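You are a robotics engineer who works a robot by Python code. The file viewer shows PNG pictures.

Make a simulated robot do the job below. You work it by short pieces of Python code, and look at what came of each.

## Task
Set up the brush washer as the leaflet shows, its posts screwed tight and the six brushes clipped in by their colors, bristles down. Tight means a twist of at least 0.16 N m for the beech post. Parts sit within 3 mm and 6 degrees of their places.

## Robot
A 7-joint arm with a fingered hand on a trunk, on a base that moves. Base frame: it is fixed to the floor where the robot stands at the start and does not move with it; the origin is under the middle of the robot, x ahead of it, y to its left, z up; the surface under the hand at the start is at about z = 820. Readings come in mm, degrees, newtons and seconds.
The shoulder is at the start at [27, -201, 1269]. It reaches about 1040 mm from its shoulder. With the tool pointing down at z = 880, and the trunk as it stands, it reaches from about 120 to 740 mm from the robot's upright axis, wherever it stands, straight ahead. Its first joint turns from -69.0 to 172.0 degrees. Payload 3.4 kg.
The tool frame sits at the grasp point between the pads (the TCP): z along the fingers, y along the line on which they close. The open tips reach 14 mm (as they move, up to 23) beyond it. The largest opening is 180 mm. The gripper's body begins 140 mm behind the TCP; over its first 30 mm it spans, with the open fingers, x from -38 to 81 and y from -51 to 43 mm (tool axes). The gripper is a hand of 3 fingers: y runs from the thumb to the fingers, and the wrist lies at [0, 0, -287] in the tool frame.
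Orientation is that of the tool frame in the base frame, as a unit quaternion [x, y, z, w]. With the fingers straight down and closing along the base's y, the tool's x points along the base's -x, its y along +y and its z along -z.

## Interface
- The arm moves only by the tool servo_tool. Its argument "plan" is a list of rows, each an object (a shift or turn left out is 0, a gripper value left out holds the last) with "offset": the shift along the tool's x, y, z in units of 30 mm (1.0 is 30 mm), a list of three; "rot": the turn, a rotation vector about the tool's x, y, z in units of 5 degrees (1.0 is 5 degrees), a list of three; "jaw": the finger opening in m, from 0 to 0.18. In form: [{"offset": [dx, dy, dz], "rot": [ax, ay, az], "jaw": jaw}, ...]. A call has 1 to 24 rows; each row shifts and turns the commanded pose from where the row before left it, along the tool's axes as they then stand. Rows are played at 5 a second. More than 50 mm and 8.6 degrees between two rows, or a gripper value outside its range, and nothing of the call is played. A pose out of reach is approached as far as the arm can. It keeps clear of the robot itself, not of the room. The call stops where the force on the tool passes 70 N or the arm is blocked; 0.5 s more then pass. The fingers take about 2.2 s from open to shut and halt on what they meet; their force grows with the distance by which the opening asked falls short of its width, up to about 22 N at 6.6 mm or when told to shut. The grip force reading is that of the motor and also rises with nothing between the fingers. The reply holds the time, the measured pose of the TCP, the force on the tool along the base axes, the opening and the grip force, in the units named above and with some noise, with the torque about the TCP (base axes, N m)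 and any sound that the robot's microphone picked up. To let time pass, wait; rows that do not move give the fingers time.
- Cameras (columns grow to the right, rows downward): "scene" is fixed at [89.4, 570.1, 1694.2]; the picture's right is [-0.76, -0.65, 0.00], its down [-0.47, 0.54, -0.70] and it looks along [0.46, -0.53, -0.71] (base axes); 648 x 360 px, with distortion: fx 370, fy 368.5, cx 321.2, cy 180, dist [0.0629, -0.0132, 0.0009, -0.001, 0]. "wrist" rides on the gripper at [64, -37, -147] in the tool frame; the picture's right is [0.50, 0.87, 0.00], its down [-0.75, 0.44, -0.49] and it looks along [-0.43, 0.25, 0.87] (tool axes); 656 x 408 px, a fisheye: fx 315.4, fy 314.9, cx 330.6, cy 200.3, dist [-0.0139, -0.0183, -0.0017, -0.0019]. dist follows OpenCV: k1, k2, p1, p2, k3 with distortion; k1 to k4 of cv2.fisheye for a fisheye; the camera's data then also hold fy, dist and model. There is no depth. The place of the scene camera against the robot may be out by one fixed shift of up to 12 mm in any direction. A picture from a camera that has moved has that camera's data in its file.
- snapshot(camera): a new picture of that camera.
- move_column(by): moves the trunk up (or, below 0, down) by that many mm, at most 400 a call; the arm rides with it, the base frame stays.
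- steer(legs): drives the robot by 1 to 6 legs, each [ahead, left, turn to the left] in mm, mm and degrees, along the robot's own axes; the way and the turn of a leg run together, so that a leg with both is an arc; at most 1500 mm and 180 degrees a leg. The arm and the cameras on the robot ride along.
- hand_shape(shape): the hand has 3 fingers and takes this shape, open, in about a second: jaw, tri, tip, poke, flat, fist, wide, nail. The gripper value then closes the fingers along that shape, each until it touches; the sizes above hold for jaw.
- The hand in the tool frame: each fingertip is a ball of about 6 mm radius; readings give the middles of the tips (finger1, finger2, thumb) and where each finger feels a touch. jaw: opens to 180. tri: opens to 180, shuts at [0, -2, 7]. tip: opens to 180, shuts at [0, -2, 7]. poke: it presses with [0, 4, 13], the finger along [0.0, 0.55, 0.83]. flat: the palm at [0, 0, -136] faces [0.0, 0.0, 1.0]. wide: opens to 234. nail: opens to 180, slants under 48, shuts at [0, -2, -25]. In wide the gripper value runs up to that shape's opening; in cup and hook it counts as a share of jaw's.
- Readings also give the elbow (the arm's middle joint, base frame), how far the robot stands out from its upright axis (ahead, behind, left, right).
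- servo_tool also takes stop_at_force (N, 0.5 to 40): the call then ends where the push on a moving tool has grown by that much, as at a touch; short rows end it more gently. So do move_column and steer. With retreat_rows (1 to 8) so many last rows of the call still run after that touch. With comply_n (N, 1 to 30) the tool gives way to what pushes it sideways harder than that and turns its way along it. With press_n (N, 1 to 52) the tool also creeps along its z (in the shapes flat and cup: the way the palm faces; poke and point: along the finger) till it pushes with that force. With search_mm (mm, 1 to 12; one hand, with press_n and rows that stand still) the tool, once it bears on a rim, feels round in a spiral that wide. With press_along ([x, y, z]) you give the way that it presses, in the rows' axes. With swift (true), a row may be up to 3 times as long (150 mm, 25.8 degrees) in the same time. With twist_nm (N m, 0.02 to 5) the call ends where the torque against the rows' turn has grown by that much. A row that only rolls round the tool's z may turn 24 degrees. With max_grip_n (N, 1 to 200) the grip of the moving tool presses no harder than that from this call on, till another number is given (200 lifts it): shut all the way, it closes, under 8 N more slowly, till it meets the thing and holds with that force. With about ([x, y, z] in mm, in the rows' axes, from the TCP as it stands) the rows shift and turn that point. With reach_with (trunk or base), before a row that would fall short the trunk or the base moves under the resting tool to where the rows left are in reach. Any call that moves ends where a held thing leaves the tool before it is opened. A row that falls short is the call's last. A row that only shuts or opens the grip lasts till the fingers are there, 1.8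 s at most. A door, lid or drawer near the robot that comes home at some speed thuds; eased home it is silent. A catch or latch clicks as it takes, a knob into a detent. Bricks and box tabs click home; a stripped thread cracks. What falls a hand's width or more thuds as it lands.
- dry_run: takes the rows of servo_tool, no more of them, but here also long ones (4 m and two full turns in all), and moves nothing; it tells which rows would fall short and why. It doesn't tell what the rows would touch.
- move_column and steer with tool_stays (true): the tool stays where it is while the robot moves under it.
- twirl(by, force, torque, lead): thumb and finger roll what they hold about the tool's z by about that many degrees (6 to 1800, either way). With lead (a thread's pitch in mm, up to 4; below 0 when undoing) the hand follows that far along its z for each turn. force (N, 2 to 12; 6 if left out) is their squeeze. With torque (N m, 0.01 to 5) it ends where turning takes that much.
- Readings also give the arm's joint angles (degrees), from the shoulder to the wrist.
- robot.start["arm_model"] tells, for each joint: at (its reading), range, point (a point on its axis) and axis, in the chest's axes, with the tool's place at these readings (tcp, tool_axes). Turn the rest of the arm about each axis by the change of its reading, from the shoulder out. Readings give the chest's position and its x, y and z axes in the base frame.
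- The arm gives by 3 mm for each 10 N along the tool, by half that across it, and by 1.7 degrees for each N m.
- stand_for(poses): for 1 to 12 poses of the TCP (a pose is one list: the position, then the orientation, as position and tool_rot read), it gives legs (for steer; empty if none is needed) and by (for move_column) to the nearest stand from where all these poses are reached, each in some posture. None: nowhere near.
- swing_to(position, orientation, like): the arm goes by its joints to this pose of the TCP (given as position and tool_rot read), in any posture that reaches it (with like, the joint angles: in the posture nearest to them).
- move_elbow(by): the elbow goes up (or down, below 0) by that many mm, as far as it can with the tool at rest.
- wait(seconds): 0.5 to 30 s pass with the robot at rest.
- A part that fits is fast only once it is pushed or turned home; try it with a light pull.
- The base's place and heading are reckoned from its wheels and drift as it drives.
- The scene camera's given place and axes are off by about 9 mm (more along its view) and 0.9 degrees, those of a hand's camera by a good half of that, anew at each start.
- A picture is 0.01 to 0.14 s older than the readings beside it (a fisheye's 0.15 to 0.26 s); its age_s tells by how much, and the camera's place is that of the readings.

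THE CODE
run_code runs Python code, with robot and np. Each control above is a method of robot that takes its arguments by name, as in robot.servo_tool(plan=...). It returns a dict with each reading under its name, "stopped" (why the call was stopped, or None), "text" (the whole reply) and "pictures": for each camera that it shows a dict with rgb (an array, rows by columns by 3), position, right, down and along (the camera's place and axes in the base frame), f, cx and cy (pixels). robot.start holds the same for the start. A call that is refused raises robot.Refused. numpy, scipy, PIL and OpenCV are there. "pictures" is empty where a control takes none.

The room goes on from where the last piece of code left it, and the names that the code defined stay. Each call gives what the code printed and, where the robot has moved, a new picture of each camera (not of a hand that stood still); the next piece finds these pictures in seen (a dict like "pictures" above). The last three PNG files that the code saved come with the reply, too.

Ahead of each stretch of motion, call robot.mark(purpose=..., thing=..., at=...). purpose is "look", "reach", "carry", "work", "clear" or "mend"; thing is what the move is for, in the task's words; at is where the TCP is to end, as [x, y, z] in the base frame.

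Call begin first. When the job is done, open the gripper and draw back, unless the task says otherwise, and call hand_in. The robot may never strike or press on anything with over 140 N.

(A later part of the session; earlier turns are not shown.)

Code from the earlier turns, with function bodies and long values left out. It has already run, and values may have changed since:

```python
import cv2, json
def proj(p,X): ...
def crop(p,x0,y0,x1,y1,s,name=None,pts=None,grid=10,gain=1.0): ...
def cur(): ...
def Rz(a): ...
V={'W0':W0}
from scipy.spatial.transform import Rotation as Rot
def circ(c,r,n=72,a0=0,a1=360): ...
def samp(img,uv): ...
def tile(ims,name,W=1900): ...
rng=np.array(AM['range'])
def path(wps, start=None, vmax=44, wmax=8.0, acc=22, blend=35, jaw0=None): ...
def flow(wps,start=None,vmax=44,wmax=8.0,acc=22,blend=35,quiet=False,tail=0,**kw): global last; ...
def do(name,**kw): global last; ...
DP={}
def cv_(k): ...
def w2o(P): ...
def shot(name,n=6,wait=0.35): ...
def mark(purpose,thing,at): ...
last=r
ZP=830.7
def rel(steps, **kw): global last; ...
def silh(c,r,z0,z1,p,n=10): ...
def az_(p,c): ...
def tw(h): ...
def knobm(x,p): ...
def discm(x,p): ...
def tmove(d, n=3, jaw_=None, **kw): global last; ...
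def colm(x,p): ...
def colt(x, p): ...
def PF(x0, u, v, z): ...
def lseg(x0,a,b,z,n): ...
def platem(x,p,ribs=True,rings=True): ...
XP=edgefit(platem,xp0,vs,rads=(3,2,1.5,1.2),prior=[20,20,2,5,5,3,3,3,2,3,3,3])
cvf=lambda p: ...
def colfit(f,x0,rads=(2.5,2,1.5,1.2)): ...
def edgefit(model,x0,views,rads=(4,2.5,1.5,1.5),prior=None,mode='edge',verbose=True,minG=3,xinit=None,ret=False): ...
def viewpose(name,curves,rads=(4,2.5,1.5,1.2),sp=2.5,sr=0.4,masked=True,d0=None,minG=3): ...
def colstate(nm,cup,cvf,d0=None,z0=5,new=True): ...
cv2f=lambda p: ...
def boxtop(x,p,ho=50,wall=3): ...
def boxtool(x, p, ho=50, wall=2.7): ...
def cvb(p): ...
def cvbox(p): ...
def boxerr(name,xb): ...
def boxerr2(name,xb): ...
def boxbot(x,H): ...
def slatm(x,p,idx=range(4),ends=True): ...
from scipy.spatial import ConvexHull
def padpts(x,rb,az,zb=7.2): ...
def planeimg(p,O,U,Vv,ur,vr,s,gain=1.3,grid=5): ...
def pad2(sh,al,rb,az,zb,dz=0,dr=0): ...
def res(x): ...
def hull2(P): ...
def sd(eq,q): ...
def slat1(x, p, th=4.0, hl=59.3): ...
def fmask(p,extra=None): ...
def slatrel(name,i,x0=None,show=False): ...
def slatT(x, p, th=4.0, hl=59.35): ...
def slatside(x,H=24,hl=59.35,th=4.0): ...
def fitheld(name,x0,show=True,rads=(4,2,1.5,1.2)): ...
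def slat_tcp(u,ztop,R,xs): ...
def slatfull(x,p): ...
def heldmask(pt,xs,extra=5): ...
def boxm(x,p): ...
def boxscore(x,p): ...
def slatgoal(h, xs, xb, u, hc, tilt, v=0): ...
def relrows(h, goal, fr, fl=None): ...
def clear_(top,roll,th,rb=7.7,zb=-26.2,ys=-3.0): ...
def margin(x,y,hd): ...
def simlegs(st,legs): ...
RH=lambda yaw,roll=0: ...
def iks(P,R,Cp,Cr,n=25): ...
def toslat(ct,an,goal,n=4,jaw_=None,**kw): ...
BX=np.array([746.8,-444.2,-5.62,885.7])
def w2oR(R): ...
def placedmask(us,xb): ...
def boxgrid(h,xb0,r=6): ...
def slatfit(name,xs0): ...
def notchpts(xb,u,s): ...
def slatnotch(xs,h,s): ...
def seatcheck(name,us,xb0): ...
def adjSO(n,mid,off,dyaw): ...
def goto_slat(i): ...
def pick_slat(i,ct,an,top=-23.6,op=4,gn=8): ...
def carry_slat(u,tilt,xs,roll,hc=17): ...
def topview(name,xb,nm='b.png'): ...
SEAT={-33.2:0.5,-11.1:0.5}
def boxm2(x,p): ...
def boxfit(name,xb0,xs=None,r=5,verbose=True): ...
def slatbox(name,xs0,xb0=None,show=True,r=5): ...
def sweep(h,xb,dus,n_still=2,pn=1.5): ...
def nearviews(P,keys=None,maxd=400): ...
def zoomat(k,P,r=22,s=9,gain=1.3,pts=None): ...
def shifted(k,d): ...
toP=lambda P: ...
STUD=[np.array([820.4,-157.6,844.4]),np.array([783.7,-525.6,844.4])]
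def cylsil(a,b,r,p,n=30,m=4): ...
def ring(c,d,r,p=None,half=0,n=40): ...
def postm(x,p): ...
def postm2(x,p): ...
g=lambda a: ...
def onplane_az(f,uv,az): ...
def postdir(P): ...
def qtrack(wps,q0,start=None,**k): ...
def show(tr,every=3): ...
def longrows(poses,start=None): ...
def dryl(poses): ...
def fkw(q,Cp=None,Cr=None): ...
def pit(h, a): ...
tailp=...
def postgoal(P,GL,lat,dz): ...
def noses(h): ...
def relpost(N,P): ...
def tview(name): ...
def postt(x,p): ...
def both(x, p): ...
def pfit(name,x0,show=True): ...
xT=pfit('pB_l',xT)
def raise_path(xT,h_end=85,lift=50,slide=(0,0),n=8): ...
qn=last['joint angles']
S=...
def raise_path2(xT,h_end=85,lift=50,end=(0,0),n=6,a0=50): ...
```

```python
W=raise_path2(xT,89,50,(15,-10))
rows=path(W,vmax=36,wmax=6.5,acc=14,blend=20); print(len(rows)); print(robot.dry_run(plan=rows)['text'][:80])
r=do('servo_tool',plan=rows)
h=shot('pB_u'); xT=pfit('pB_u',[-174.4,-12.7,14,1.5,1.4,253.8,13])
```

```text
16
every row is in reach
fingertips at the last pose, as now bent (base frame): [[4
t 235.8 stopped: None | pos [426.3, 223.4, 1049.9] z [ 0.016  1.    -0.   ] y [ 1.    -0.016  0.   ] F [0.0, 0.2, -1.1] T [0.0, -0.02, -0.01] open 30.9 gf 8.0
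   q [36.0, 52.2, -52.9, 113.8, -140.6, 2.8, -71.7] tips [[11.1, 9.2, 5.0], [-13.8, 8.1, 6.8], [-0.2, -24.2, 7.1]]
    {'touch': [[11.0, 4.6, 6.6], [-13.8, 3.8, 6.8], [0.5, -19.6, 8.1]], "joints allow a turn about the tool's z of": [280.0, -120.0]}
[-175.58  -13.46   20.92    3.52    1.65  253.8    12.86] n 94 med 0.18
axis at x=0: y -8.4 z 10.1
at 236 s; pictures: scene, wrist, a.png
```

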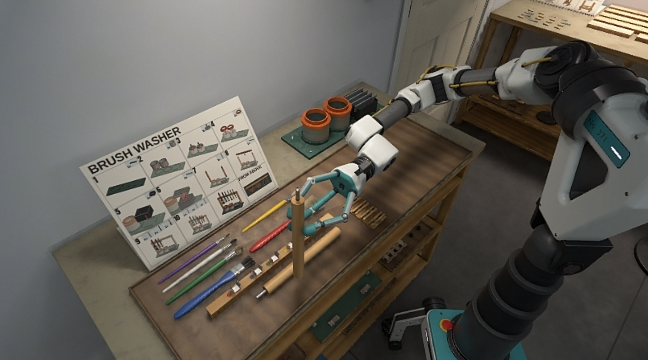

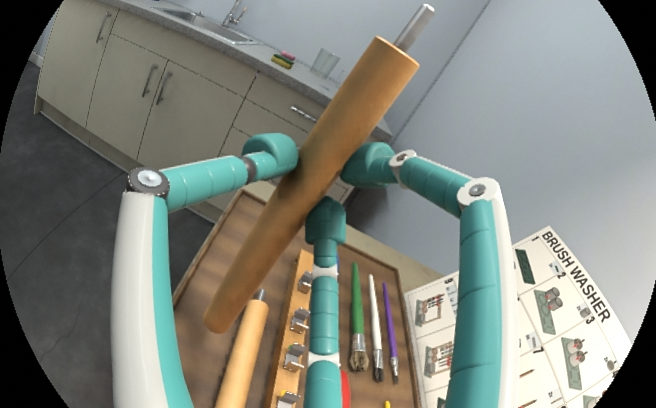

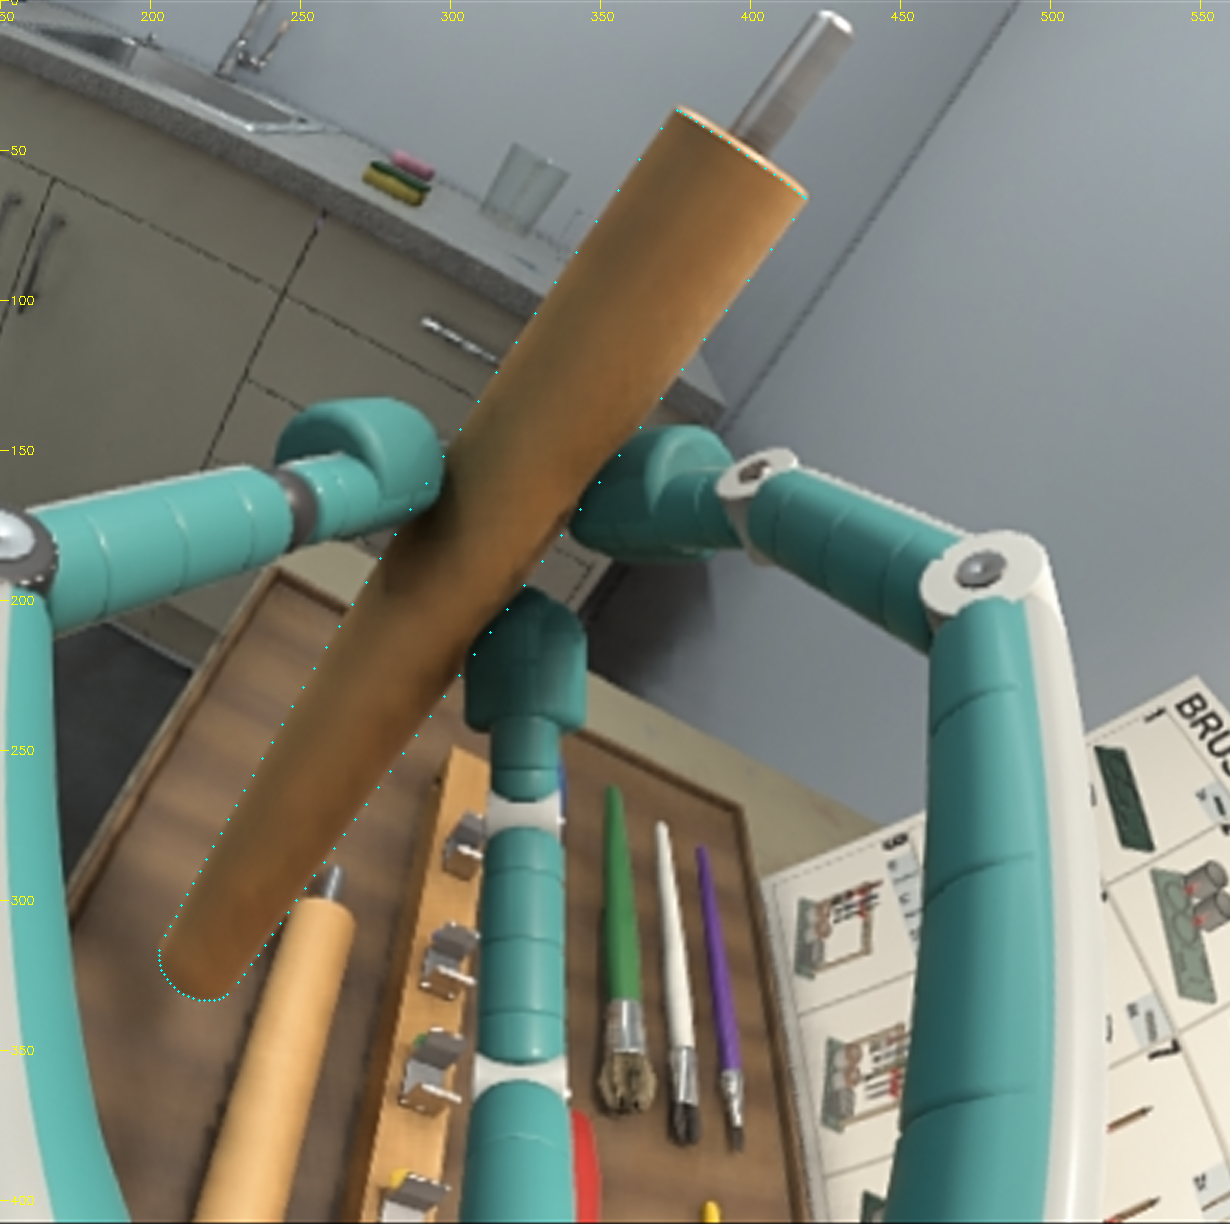

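```python
def Qp(x): return Rot.from_rotvec(np.radians([0,x[3],x[4]])).as_matrix()
def postpose(x,foot_w,hd):   # tool pose (odometry frame) that holds the post plumb with its foot at foot_w
    R=RH(hd)@Qp(x).T; return w2o(np.array(foot_w)-R@x[:3]),w2oR(R)
qn=last['joint angles']
for h2,h3,hs in [(75,55,22),(82,60,22),(88,68,22),(82,60,30)]:
    Pg,Rg_=postpose(xT,STUD[1]+[0,0,22],hs)
    Wc=[(np.array([590,70,1112.]),RH(h2)),(np.array([720,-230,1140.]),RH(h3)),(Pg+[-4,10,85],Rg_),(Pg,Rg_)]
    t_=qtrack(Wc,qn); Q=np.array([x[1] for x in t_]); dq=np.abs(np.diff(Q,axis=0)).max()
    print(h2,h3,'end',Q[-1].round(0),t_[-1][3].round(0),'maxstep %.0f'%dq,'margin %.0f'%np.minimum(Q-rng[:,0],rng[:,1]-Q).min(),'err %.3f'%max(x[2] for x in t_),len(t_))
    dryl(Wc+tailp)
```

```text
75 55 end [ 13. 111. -89.  85. -81. -67. -69.] [ 364. -597. 1382.] maxstep 9 margin 24 err 0.001 23
would fall short: row 10, 11 (row 10: joint 2 at its end (1 is at the shoulder); short by 66.0 mm and 40.0 degrees; another posture of the arm reaches the last pose; with reach_with the robot looks for a place from which the rows are in reach)
82 60 end [  71.  117. -114.   85. -108.  -42.  -66.] [ 264. -664. 1313.] maxstep 7 margin 18 err 0.000 23
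would fall short: row 10, 11 (row 10: joint 2, 7 at its end (1 is at the shoulder); short by 63.0 mm and 40.0 degrees; another posture of the arm reaches the last pose; with reach_with the robot looks for a place from which the rows are in reach)
88 68 end [  98.  126. -117.   89. -141.  -24.  -49.] [ 204. -678. 1235.] maxstep 9 margin 7 err 0.001 23
would fall short: row 7, 8, 9, 10, 11 (row 7: joint 2, 3, 7 at its end (1 is at the shoulder); short by 2.0 mm and 8.0 degrees; another posture of the arm reaches the last pose; with reach_with the robot looks for a place from which the rows are in reach)
82 60 end [  64.  113. -110.   77. -117.  -50.  -54.] [ 290. -653. 1320.] maxstep 7 margin 18 err 0.000 23
would fall short: row 10, 11 (row 10: joint 2, 7 at its end (1 is at the shoulder); short by 64.0 mm and 40.0 degrees; another posture of the arm reaches the last pose; with reach_with the robot looks for a place from which the rows are in reach)
at 236 s; pictures: scene, wrist
```

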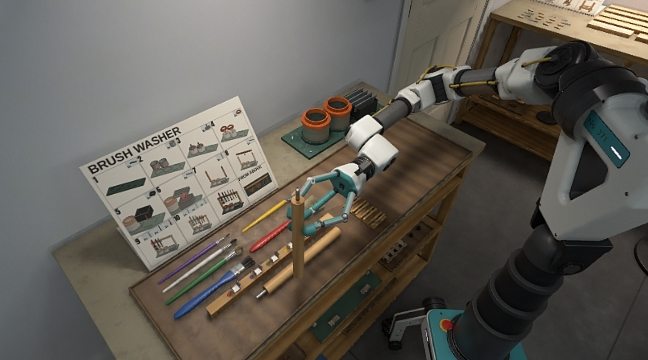

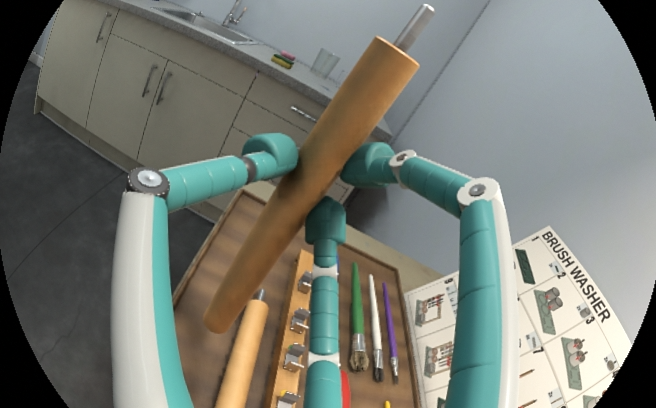

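```python
Sx=w2o(STUD[1]); 
for h2,h3,hs in [(72,52,22),(75,55,22),(78,58,22)]:
  for sw,hp in [(22,22),(-20,-20),(-20,10),(22,35)]:
    Pg,Rg_=postpose(xT,STUD[1]+[0,0,22],hs); P1,R1=postpose(xT,STUD[1]+[0,0,-6],hs); P2,R2=postpose(xT,STUD[1]+[0,0,-6],sw)
    Wc=[(np.array([590,70,1112.]),RH(h2)),(np.array([720,-230,1140.]),RH(h3)),(Pg+[-4,10,85],Rg_),(Pg,Rg_)]
    T_=[(P1,R1),(P2,R2),(np.r_[Sx[:2],1045],pit((sw+hp)/2,70)),(np.r_[Sx[:2],1075],pit(hp,35)),(np.r_[Sx[:2],1085],pit(hp,0))]
    t_=qtrack(Wc+T_,qn); Q=np.array([x[1] for x in t_]); dq=np.abs(np.diff(Q,axis=0)).max()
    print(h2,h3,sw,hp,'end',Q[-1].round(0),t_[-1][3].round(0),'maxstep %.0f'%dq,'margin %.0f'%np.minimum(Q-rng[:,0],rng[:,1]-Q).min(),'err %.3f'%max(x[2] for x in t_),len(t_))
    dryl(Wc+T_)
```

```text
72 52 22 22 end [ -66.   96.   83.   44. -100.  103. -113.] [ 439. -547. 1298.] maxstep 91 margin 0 err 0.205 34
every row is in reach
72 52 -20 -20 end [-40.  97.  49.  44. -92.  99. -71.] [ 436. -548. 1315.] maxstep 129 margin 0 err 0.162 40
would fall short: row 9 (row 9: joint 2 at its end (1 is at the shoulder); short by 10.0 mm and 34.0 degrees; another posture of the arm reaches the last pose; with reach_with the robot looks for a place from which the rows are in reach)
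72 52 -20 10 end [ -21.  102.   17.   45.  -78.   93. -101.] [ 432. -546. 1344.] maxstep 28 margin 0 err 0.161 41
every row is in reach
72 52 22 35 end [ -66.   96.   84.   44. -100.  103. -126.] [ 439. -547. 1298.] maxstep 99 margin 0 err 0.388 35
every row is in reach
75 55 22 22 end [ -48.  143.  -48.   52. -162.  -72.   46.] [ 485. -338. 1452.] maxstep 17 margin 2 err 0.001 34
every row is in reach
75 55 -20 -20 end [ -38.  139.  -60.   60.   19.   68. -104.] [ 461. -391. 1474.] maxstep 66 margin 0 err 0.211 40
would fall short: row 9 (row 9: joint 2, 7 at its end (1 is at the shoulder); short by 10.0 mm and 33.0 degrees; another posture of the arm reaches the last pose; with reach_with the robot looks for a place from which the rows are in reach)
75 55 -20 10 end [ -24.  126.  -39.   52.  -18.   72. -116.] [ 437. -476. 1452.] maxstep 14 margin 19 err 0.001 41
every row is in reach
75 55 22 35 end [ -54.  146.  -56.   50. -149.  -76.   28.] [ 495. -317. 1433.] maxstep 11 margin 1 err 0.001 35
every row is in reach
78 58 22 22 end [ -48.  144.  -49.   52. -160.  -73.   46.] [ 486. -335. 1449.] maxstep 16 margin 1 err 0.001 34
every row is in reach
78 58 -20 -20 end [ -38.  139.  -60.   60.   19.   68. -104.] [ 461. -391. 1474.] maxstep 66 margin 0 err 0.211 40
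would fall short: row 9 (row 9: joint 2, 7 at its end (1 is at the shoulder); short by 10.0 mm and 33.0 degrees; another posture of the arm reaches the last pose; with reach_with the robot looks for a place from which the rows are in reach)
78 58 -20 10 end [ -36.  137.  -58.   59.   14.   68. -131.] [ 457. -403. 1475.] maxstep 14 margin 8 err 0.000 41
every row is in reach
78 58 22 35 end [ -50.  144.  -51.   51. -157.  -73.   32.] [ 488. -330. 1446.] maxstep 13 margin 3 err 0.001 35
every row is in reach
at 236 s; pictures: scene, wrist
```

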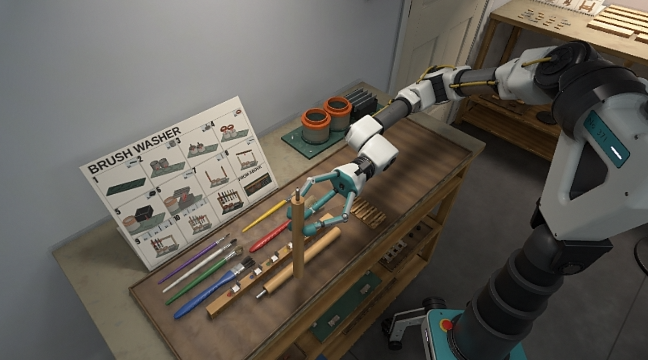

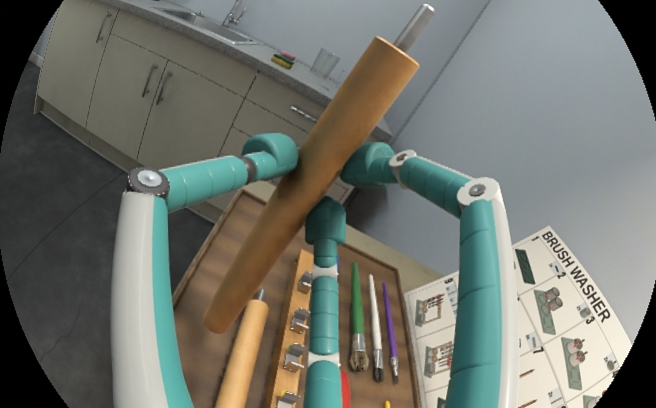

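```python
Pg,Rg_=postpose(xT,STUD[1]+[2,-4,22],20)
Wc=[(np.array([590,70,1112.]),RH(78)),(np.array([720,-230,1140.]),RH(57)),(Pg+[-2,-6,85],Rg_),(Pg,Rg_)]
rows=path(Wc,vmax=44,wmax=7,acc=16,blend=35); print(len(rows))
r=flow(Wc,vmax=44,wmax=7,acc=16,blend=35)
h=shot('pB_h',8,wait=0.6); xT2=pfit('pB_h',xT,False)
t,R=h['T']; foot=t+R@xT2[:3]; print('foot',foot.round(1),'axis',(R@Qp(xT2)[:,0]).round(3),'stud',STUD[1])
uv=proj(h,STUD[1][None])[0]; f=tview('pB_h')
crop(h,uv[0]-60,uv[1]-70,uv[0]+70,uv[1]+50,9,'a.png',pts=np.vstack([proj(f,np.vstack(postt(xT2,f))),uv]),grid=10,gain=1.3)
```

```text
24
t 241.5 stopped: None | pos [780.4, -533.4, 1040.1] z [ 0.937  0.344 -0.063] y [ 0.346 -0.938  0.023] F [0.9, 0.3, -0.5] T [0.0, 0.03, -0.04] open 30.9 gf 8.1
   q [39.1, 113.4, -101.1, 88.2, -87.1, -56.2, -73.3] tips [[11.1, 9.2, 5.0], [-13.8, 8.1, 6.8], [-0.2, -24.2, 7.1]]
    {'touch': [[11.2, 4.9, 7.3], [-14.4, 4.1, 7.8], [-0.3, -19.3, 8.2]], "joints allow a turn about the tool's z of": [240.0, -100.0]}
[-176.05  -13.84   19.36    2.29    1.87  253.8    12.9 ] n 98 med 0.11
axis at x=0: y -8.1 z 12.3
foot [ 782.7 -530.   863.5] axis [0.025 0.001 1.   ] stud [ 783.7 -525.6  844.4]
at 242 s; pictures: scene, wrist, a.png
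```

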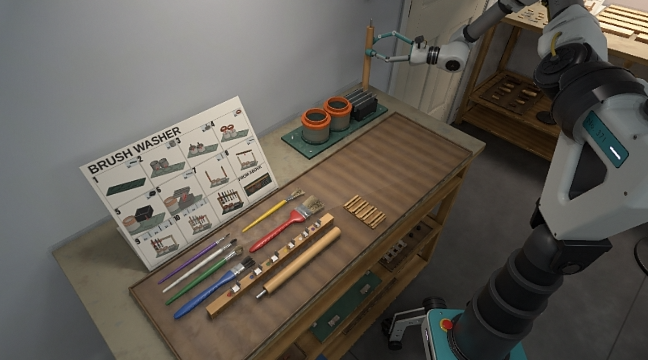

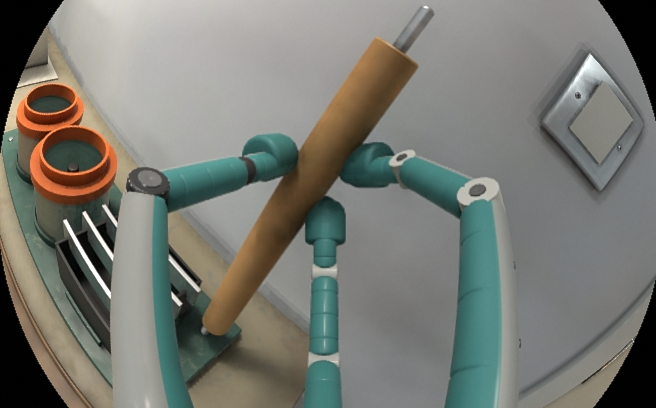

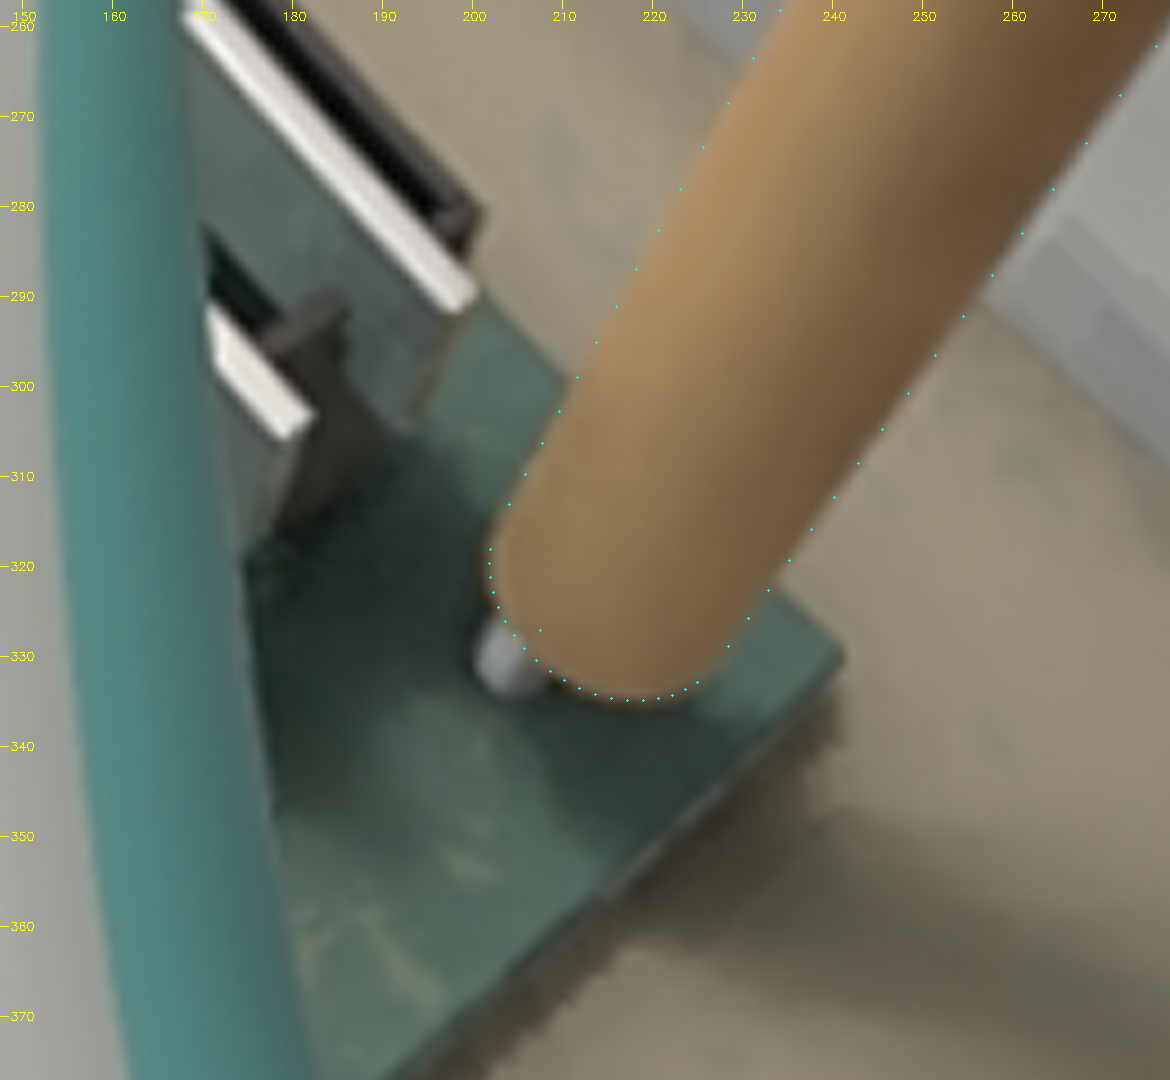

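```python
def heldpostmask(name,x,wid=5):
    f=tview(name); m=V[name]['mask'].copy(); a=np.array(x[:3]); d=Qp(x)[:,0]
    for s0,s1 in zip(np.arange(0,280,20),np.arange(20,300,20)):
        P=np.vstack([ring(a+d*s,d,13,None) for s in (s0,s1)]); uv=proj(f,P); poly=np.round(uv[ConvexHull(uv).vertices]).astype(np.int32)
        cv2.fillPoly(m,[poly],0); cv2.polylines(m,[poly],True,0,wid)
    return m
def studcurves(i,p):
    c=np.r_[STUD[i][:2],ZP]; a=az_(p,c)
    return [circ(c,4,14,a-80,a+80)]+silh(c,4,ZP+1,ZP+9,p,6)
def rightscene(p):
    hu,hv=XP[3:5]; x0=XP[:3]
    cs_=[lseg(x0,(hu,-hv+3),(hu,-hv+110),ZP,40),lseg(x0,(hu-3,-hv),(-20,-hv),ZP,40),lseg(x0,(-hu,-120),(-hu,200),ZP,40)]+studcurves(1,p)
    for u,v in SEAT.items():
        c=PF(BX[:3],u,v,0); cs_+=[q[0] if isinstance(q,tuple) else q for q in slat1([c[0],c[1],BX[2],BX[3]+10.8],p)]
    return cs_
h=cv_('pB_h'); m=heldpostmask('pB_h',xT2); 
vis=lambda h,m,cs_:np.vstack([proj(h,c)[samp(m,proj(h,c)[None])[0]>0.9] for c in cs_])
crop(h,0,160,260,408,5.5,'a.png',pts=vis(h,m,rightscene(h)),grid=20,gain=1.4)
```

```text
at 242 s; pictures: a.png
```

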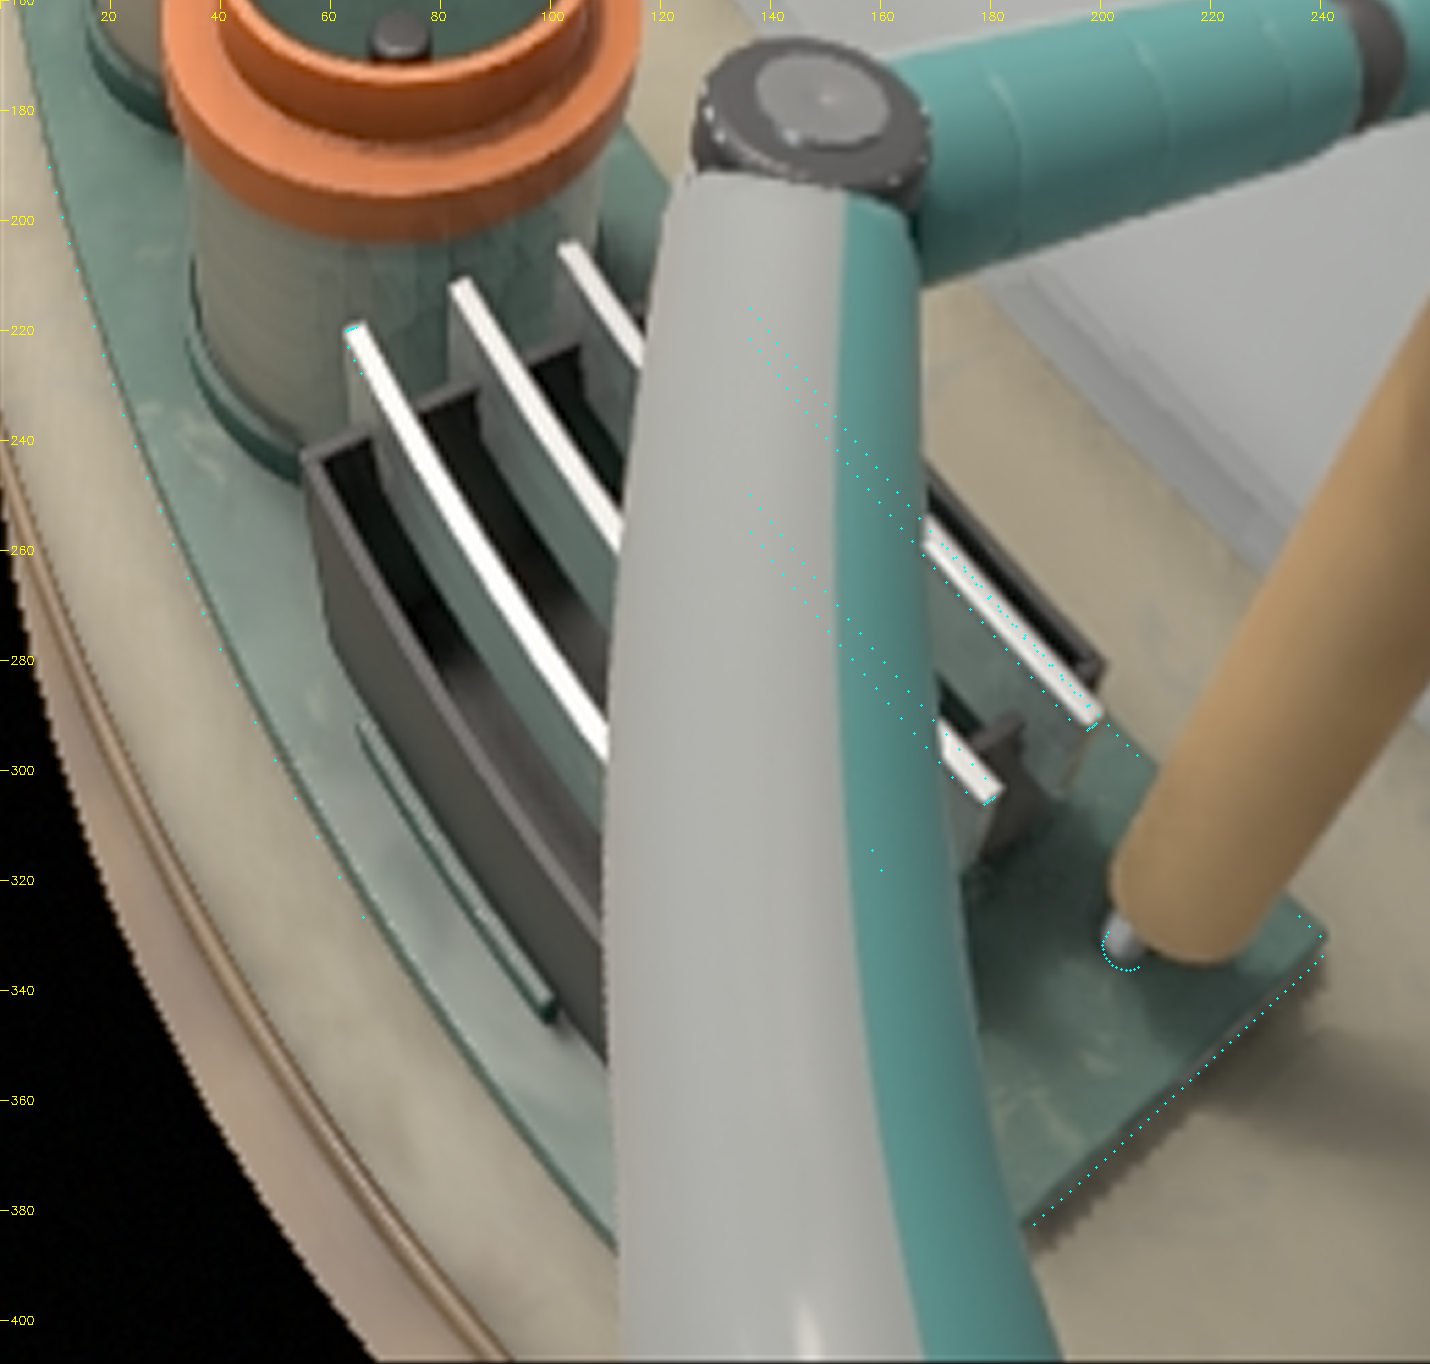

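```python
def gripmask():
    m=np.ones((408,656),np.uint8)
    for poly in [[(122,170),(150,162),(240,152),(243,132),(300,130),(305,178),(250,190),(170,215),(174,310),(192,408),(109,408),(108,300),(116,210)],
                 [(303,215),(320,192),(348,205),(348,245),(341,260),(345,408),(302,408),(308,260)],
                 [(338,165),(360,138),(395,142),(415,148),(470,174),(500,178),(520,260),(522,408),(446,408),(455,300),(455,222),(385,188),(345,188)]]:
        cv2.fillPoly(m,[np.array(poly,np.int32)],0)
    u,v=np.meshgrid(np.arange(656),np.arange(408)); m[np.hypot(u-330.6,v-200.3)>335]=0; m[:2]=0;m[-2:]=0
    return m.astype(np.float32)
V['pB_h']['mask']=gripmask(); V['pB_h']['mask']=heldpostmask('pB_h',xT2)
def rightscene(p,stud=False):
    hu,hv=XP[3:5]; x0=XP[:3]
    cs_=[lseg(x0,(hu,-hv+3),(hu,-hv+42),ZP,20),lseg(x0,(-hu,-160),(-hu,150),ZP,40)]
    if stud: cs_+=studcurves(1,p)
    for u,v in SEAT.items():
        c=PF(BX[:3],u,v,0); cs_+=[q[0] if isinstance(q,tuple) else q for q in slat1([c[0],c[1],BX[2],BX[3]+10.8],p)]
    return cs_
h=viewpose('pB_h',rightscene,rads=(2,1.5,1.2),sp=2.5,sr=0.3,minG=6)
m=h['mask']; hu,hv=XP[3:5]
extra=[lseg(XP[:3],(hu-3,-hv),(-20,-hv),ZP,40)]+studcurves(1,h)
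a=crop(h,0,160,260,408,4,pts=vis(h,m,rightscene(h)+extra),grid=20,gain=1.4)
b=crop(h,190,315,220,345,28,pts=proj(h,np.vstack(studcurves(1,h))),grid=5,gain=1.8)
tile([a,b],'a.png')
print(nearviews(STUD[1])[:8])
```

```text
pB_h pose corr [-0.3  -0.59 -0.98  0.13  0.33 -0.26]
[(173, 'sl2_s', array([328.,  15.]), array([ 809., -512., 1015.])), (177, 'sl2_h4', array([325.,  15.]), array([ 808., -512., 1019.])), (181, 'sl2_h3', array([323.,  17.]), array([ 808., -515., 1024.])), (181, 'sl3_s', array([358.,  38.]), array([ 822., -513., 1021.])), (183, 'sl3_h3', array([360.,  37.]), array([ 823., -512., 1022.])), (184, 'sl2_h2', array([324.,  11.]), array([ 813., -510., 1025.])), (190, 'sl3_h2', array([356.,  36.]), array([ 822., -512., 1030.])), (191, 'sl2_h', array([313.,  15.]), array([ 810., -519., 1033.]))]
at 242 s; pictures: a.png
```

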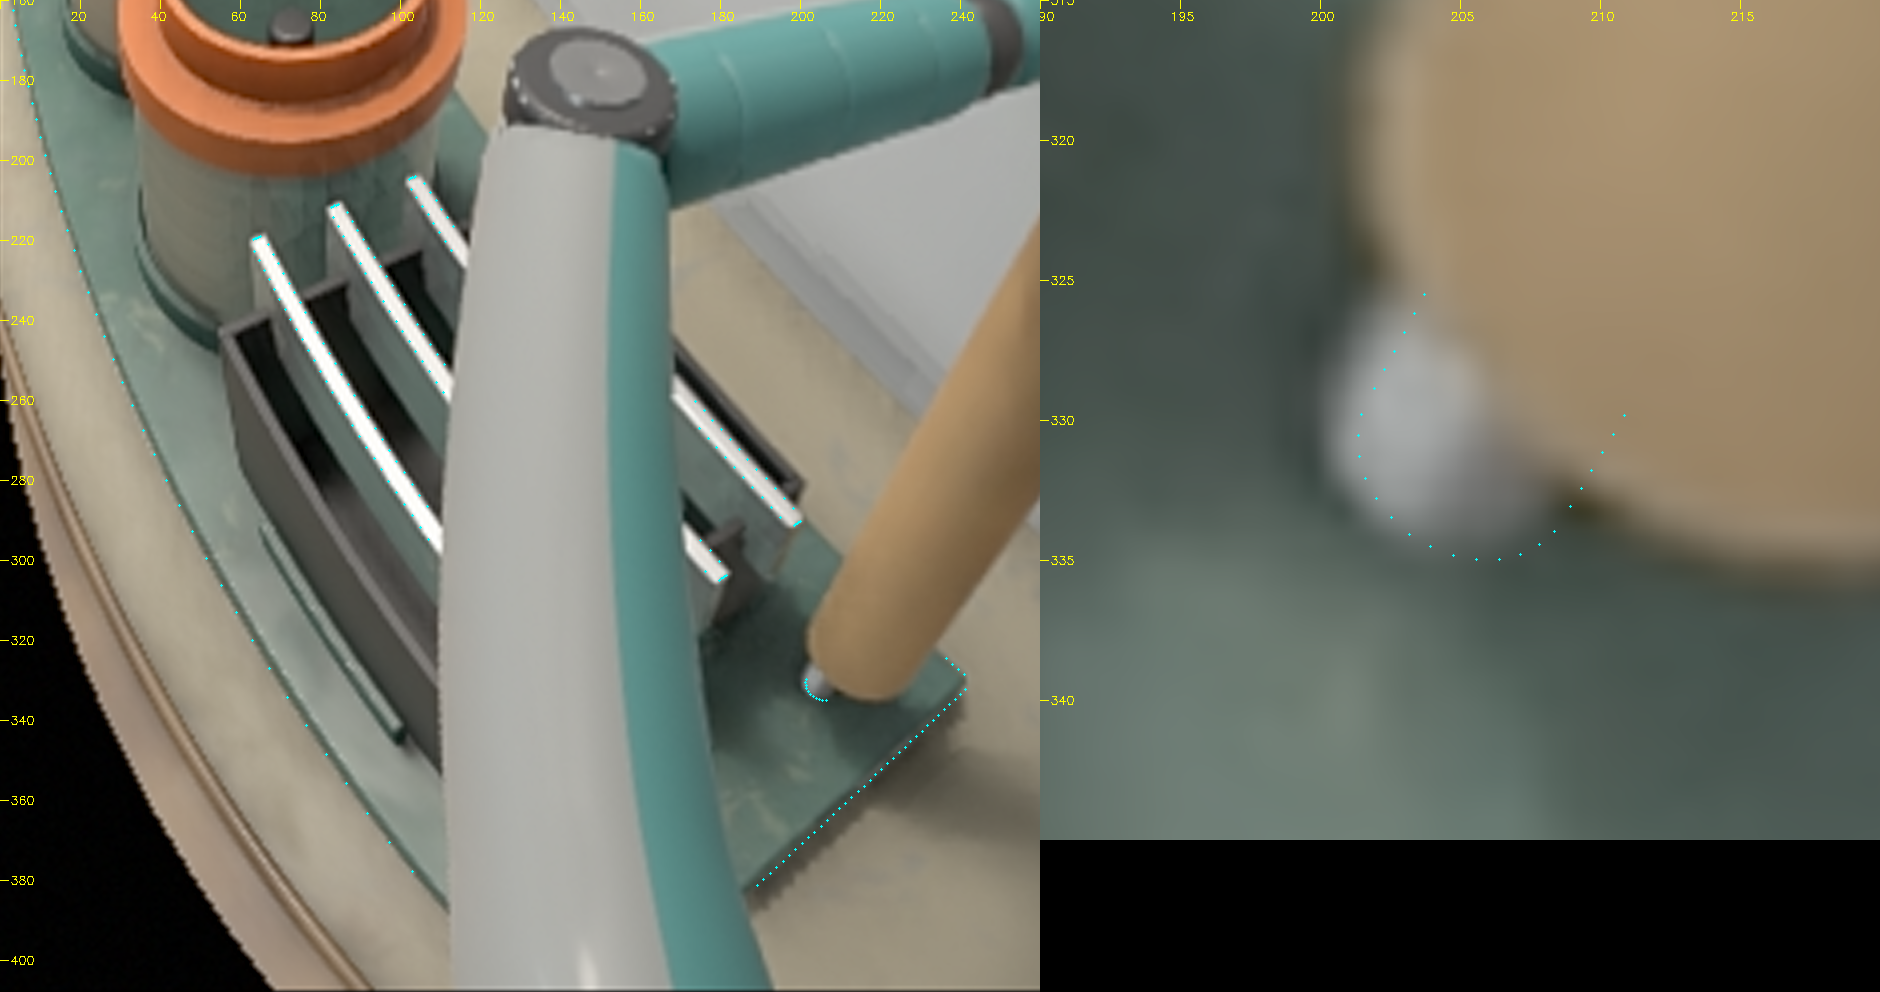

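```python
def studm(x,p):
    c=np.r_[x[:2],ZP]; a=az_(p,c); return [circ(c,x[2],16,a-85,a+85),silh(c,x[2],ZP,ZP+5,p,5)[0],silh(c,x[2],ZP,ZP+5,p,5)[1]]
hs_=dict(h); hs_['mask']=heldpostmask('pB_h',xT2,1)+0; V0=V['pB_h']['mask']; V['pB_h']['mask']=gripmask(); hs_['mask']=heldpostmask('pB_h',xT2,1); V['pB_h']['mask']=V0
xs1=edgefit(studm,[783.7,-525.6,4.0],[hs_],rads=(2,1.5,1.2),prior=[3,3,0.15])
b=crop(h,190,315,220,345,28,'a.png',pts=proj(h,np.vstack(studm(xs1,h))),grid=5,gain=1.8)
S1=np.r_[xs1[:2],844.4]
def footstate(h,x,S):
    t,R=h['T']; foot=t+R@x[:3]; ax=R@Qp(x)[:,0]; print('foot - stud tip',(foot-S).round(2),'lean deg',np.degrees(ax[:2]).round(2)); return foot,ax
def footrows(h,x,goal,fr,fl=None,plumb=1.0):
    t,R=h['T']; ax=R@Qp(x)[:,0]; rv=np.cross(ax,[0,0,1.])*plumb; Rg=Rot.from_rotvec(rv).as_matrix()@R
    return relrows(h,(np.array(goal)-Rg@x[:3],Rg),fr,fl)
footstate(h,xT2,S1); footstate(h,xT,S1)
```

```text
[ 783.67 -524.66    3.96] n 23 med 0.11
foot - stud tip [-2.26 -5.55 18.12] lean deg [ 1.75 -0.1 ]
foot - stud tip [-0.64 -5.37 18.5 ] lean deg [ 0.52 -0.31]
at 242 s; pictures: a.png
```

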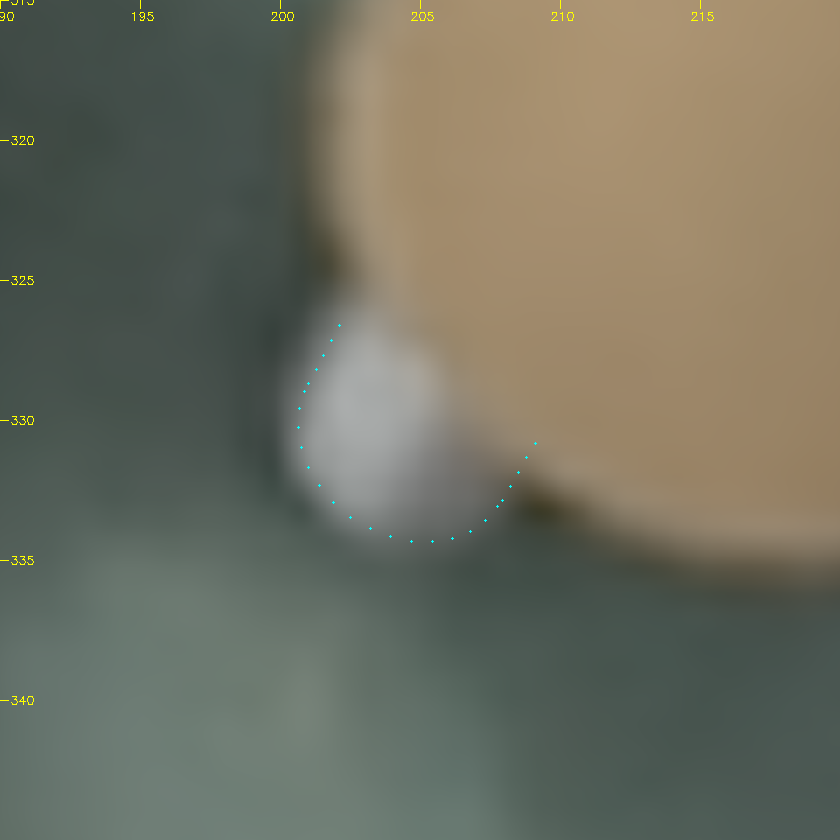

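```python
rows=footrows(h,xT2,S1+[0,0,4],[.1,.3,.4,.2],[.45,.45,.1,0],0.6)
r=do('servo_tool',plan=rows,stop_at_force=3)
def lookpost(name,x,scene,S,d0=None,zoom=True):
    shot(name,8,wait=0.4); V[name]['mask']=gripmask(); x=pfit(name,x,False); V[name]['mask']=heldpostmask(name,x)
    h=viewpose(name,scene,rads=(3,2,1.5,1.2),sp=2.5,sr=0.3,minG=6,d0=d0); footstate(h,x,S)
    f=tview(name); uv=proj(h,S[None])[0]
    a=crop(h,uv[0]-150,uv[1]-125,uv[0]+50,uv[1]+60,5,pts=np.vstack([vis(h,h['mask'],scene(h)),proj(f,np.vstack(postt(x,f)))]),grid=20,gain=1.4)
    b=crop(h,uv[0]-30,uv[1]-30,uv[0]+30,uv[1]+30,14,pts=np.vstack([uv,proj(f,x[None,:3])[0],proj(h,circ(np.r_[S[:2],ZP],4,24))]),grid=10,gain=1.6)
    tile([a,b],'a.png'); return h,x
h,xT3=lookpost('pB_h2',xT2,rightscene,S1,DP['pB_h'])
```

```text
shift [ -0.99   5.74 -14.21] turn [-0.05  0.97 -0.41]
t 242.7 stopped: None | pos [781.7, -527.1, 1029.5] z [ 0.938  0.344 -0.046] y [ 0.346 -0.938  0.032] F [0.9, 0.4, -1.4] T [0.01, 0.03, -0.02] open 30.9 gf 7.9
   q [39.6, 111.3, -102.7, 87.4, -85.7, -58.3, -75.4] tips [[11.1, 9.2, 5.0], [-13.8, 8.1, 6.8], [-0.2, -24.2, 7.1]]
    {'touch': [[10.7, 4.9, 7.0], [-13.9, 3.7, 8.5], [-0.9, -20.7, 7.9]], "joints allow a turn about the tool's z of": [240.0, -90.0]}
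[-176.07  -13.83   19.29    2.29    1.87  253.8    12.91] n 105 med 0.1
axis at x=0: y -8.1 z 12.2
pB_h2 pose corr [ 0.63 -0.43  1.75  0.2   0.31 -0.27]
foot - stud tip [1.73 0.68 8.1 ] lean deg [ 0.63 -0.13]
at 243 s; pictures: scene, wrist, a.png
```

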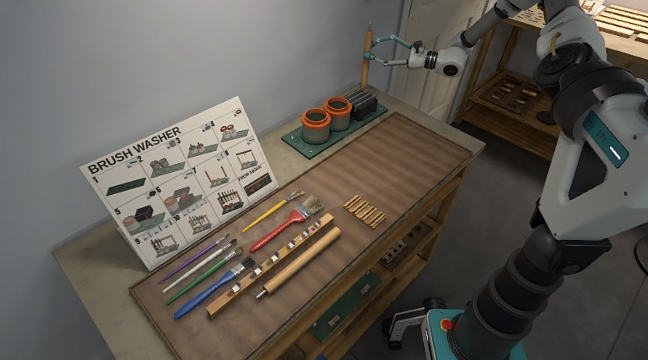

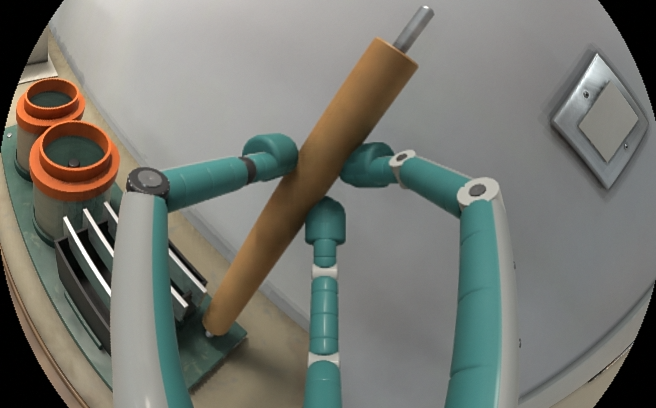

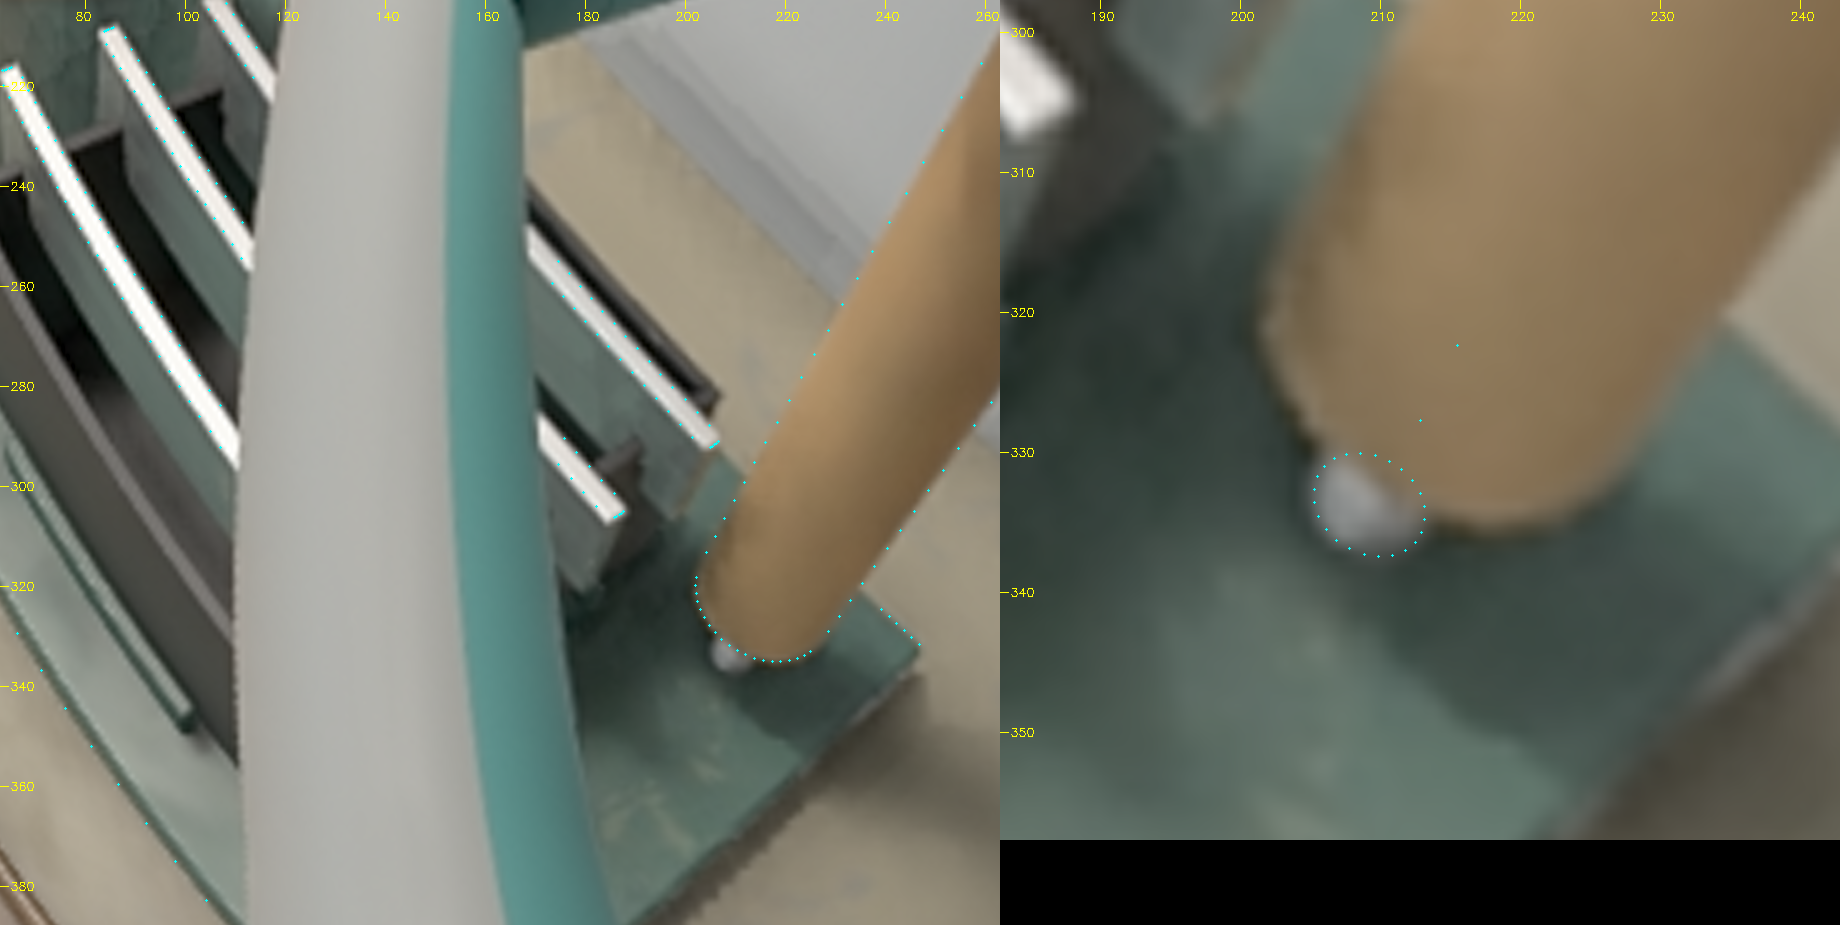

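```python
r=rel([(-1.0,-0.3,-1.5),(-0.5,0,-2),(0,0,-2),(0,0,-2),(0,0,-2),(0,0,-2),(0,0,-2),(0,0,-2),(0,0,-2)],stop_at_force=2)
h,xT3=lookpost('pB_h3',xT3,rightscene,S1,DP['pB_h2'])
```

```text
t 245.1 stopped: stopped in row 9: the force on the tool changed by as much as was asked; the commanded pose now lies on the row's line, as far along as the tool got | pos [778.6, -527.5, 1013.5] z [ 0.937  0.346 -0.046] y [ 0.347 -0.937  0.031] F [0.3, -1.5, -0.8] T [-0.01, -0.02, -0.02] open 30.9 gf 7.7
   q [39.4, 109.5, -104.3, 86.3, -84.8, -60.0, -75.9] tips [[11.1, 9.2, 5.0], [-13.8, 8.1, 6.8], [-0.1, -23.2, 7.5]]
    {'touch': [[11.2, 5.1, 6.4], [-14.8, 4.1, 8.0], [-0.2, -19.8, 8.2]], "joints allow a turn about the tool's z of": [240.0, -90.0], 'stopped in row 9': "the force on the tool changed by as much as was asked; the commanded pose now lies on the row's line, as far along as the tool got"}
[-175.91  -14.13   19.94    2.48    2.08  253.8    12.93] n 105 med 0.1
axis at x=0: y -7.7 z 12.3
pB_h3 pose corr [-0.17 -0.39 -1.16  0.14  0.18 -0.26]
foot - stud tip [ 0.45  1.72 -8.38] lean deg [ 0.41 -0.5 ]
at 245 s; pictures: scene, wrist, a.png
```

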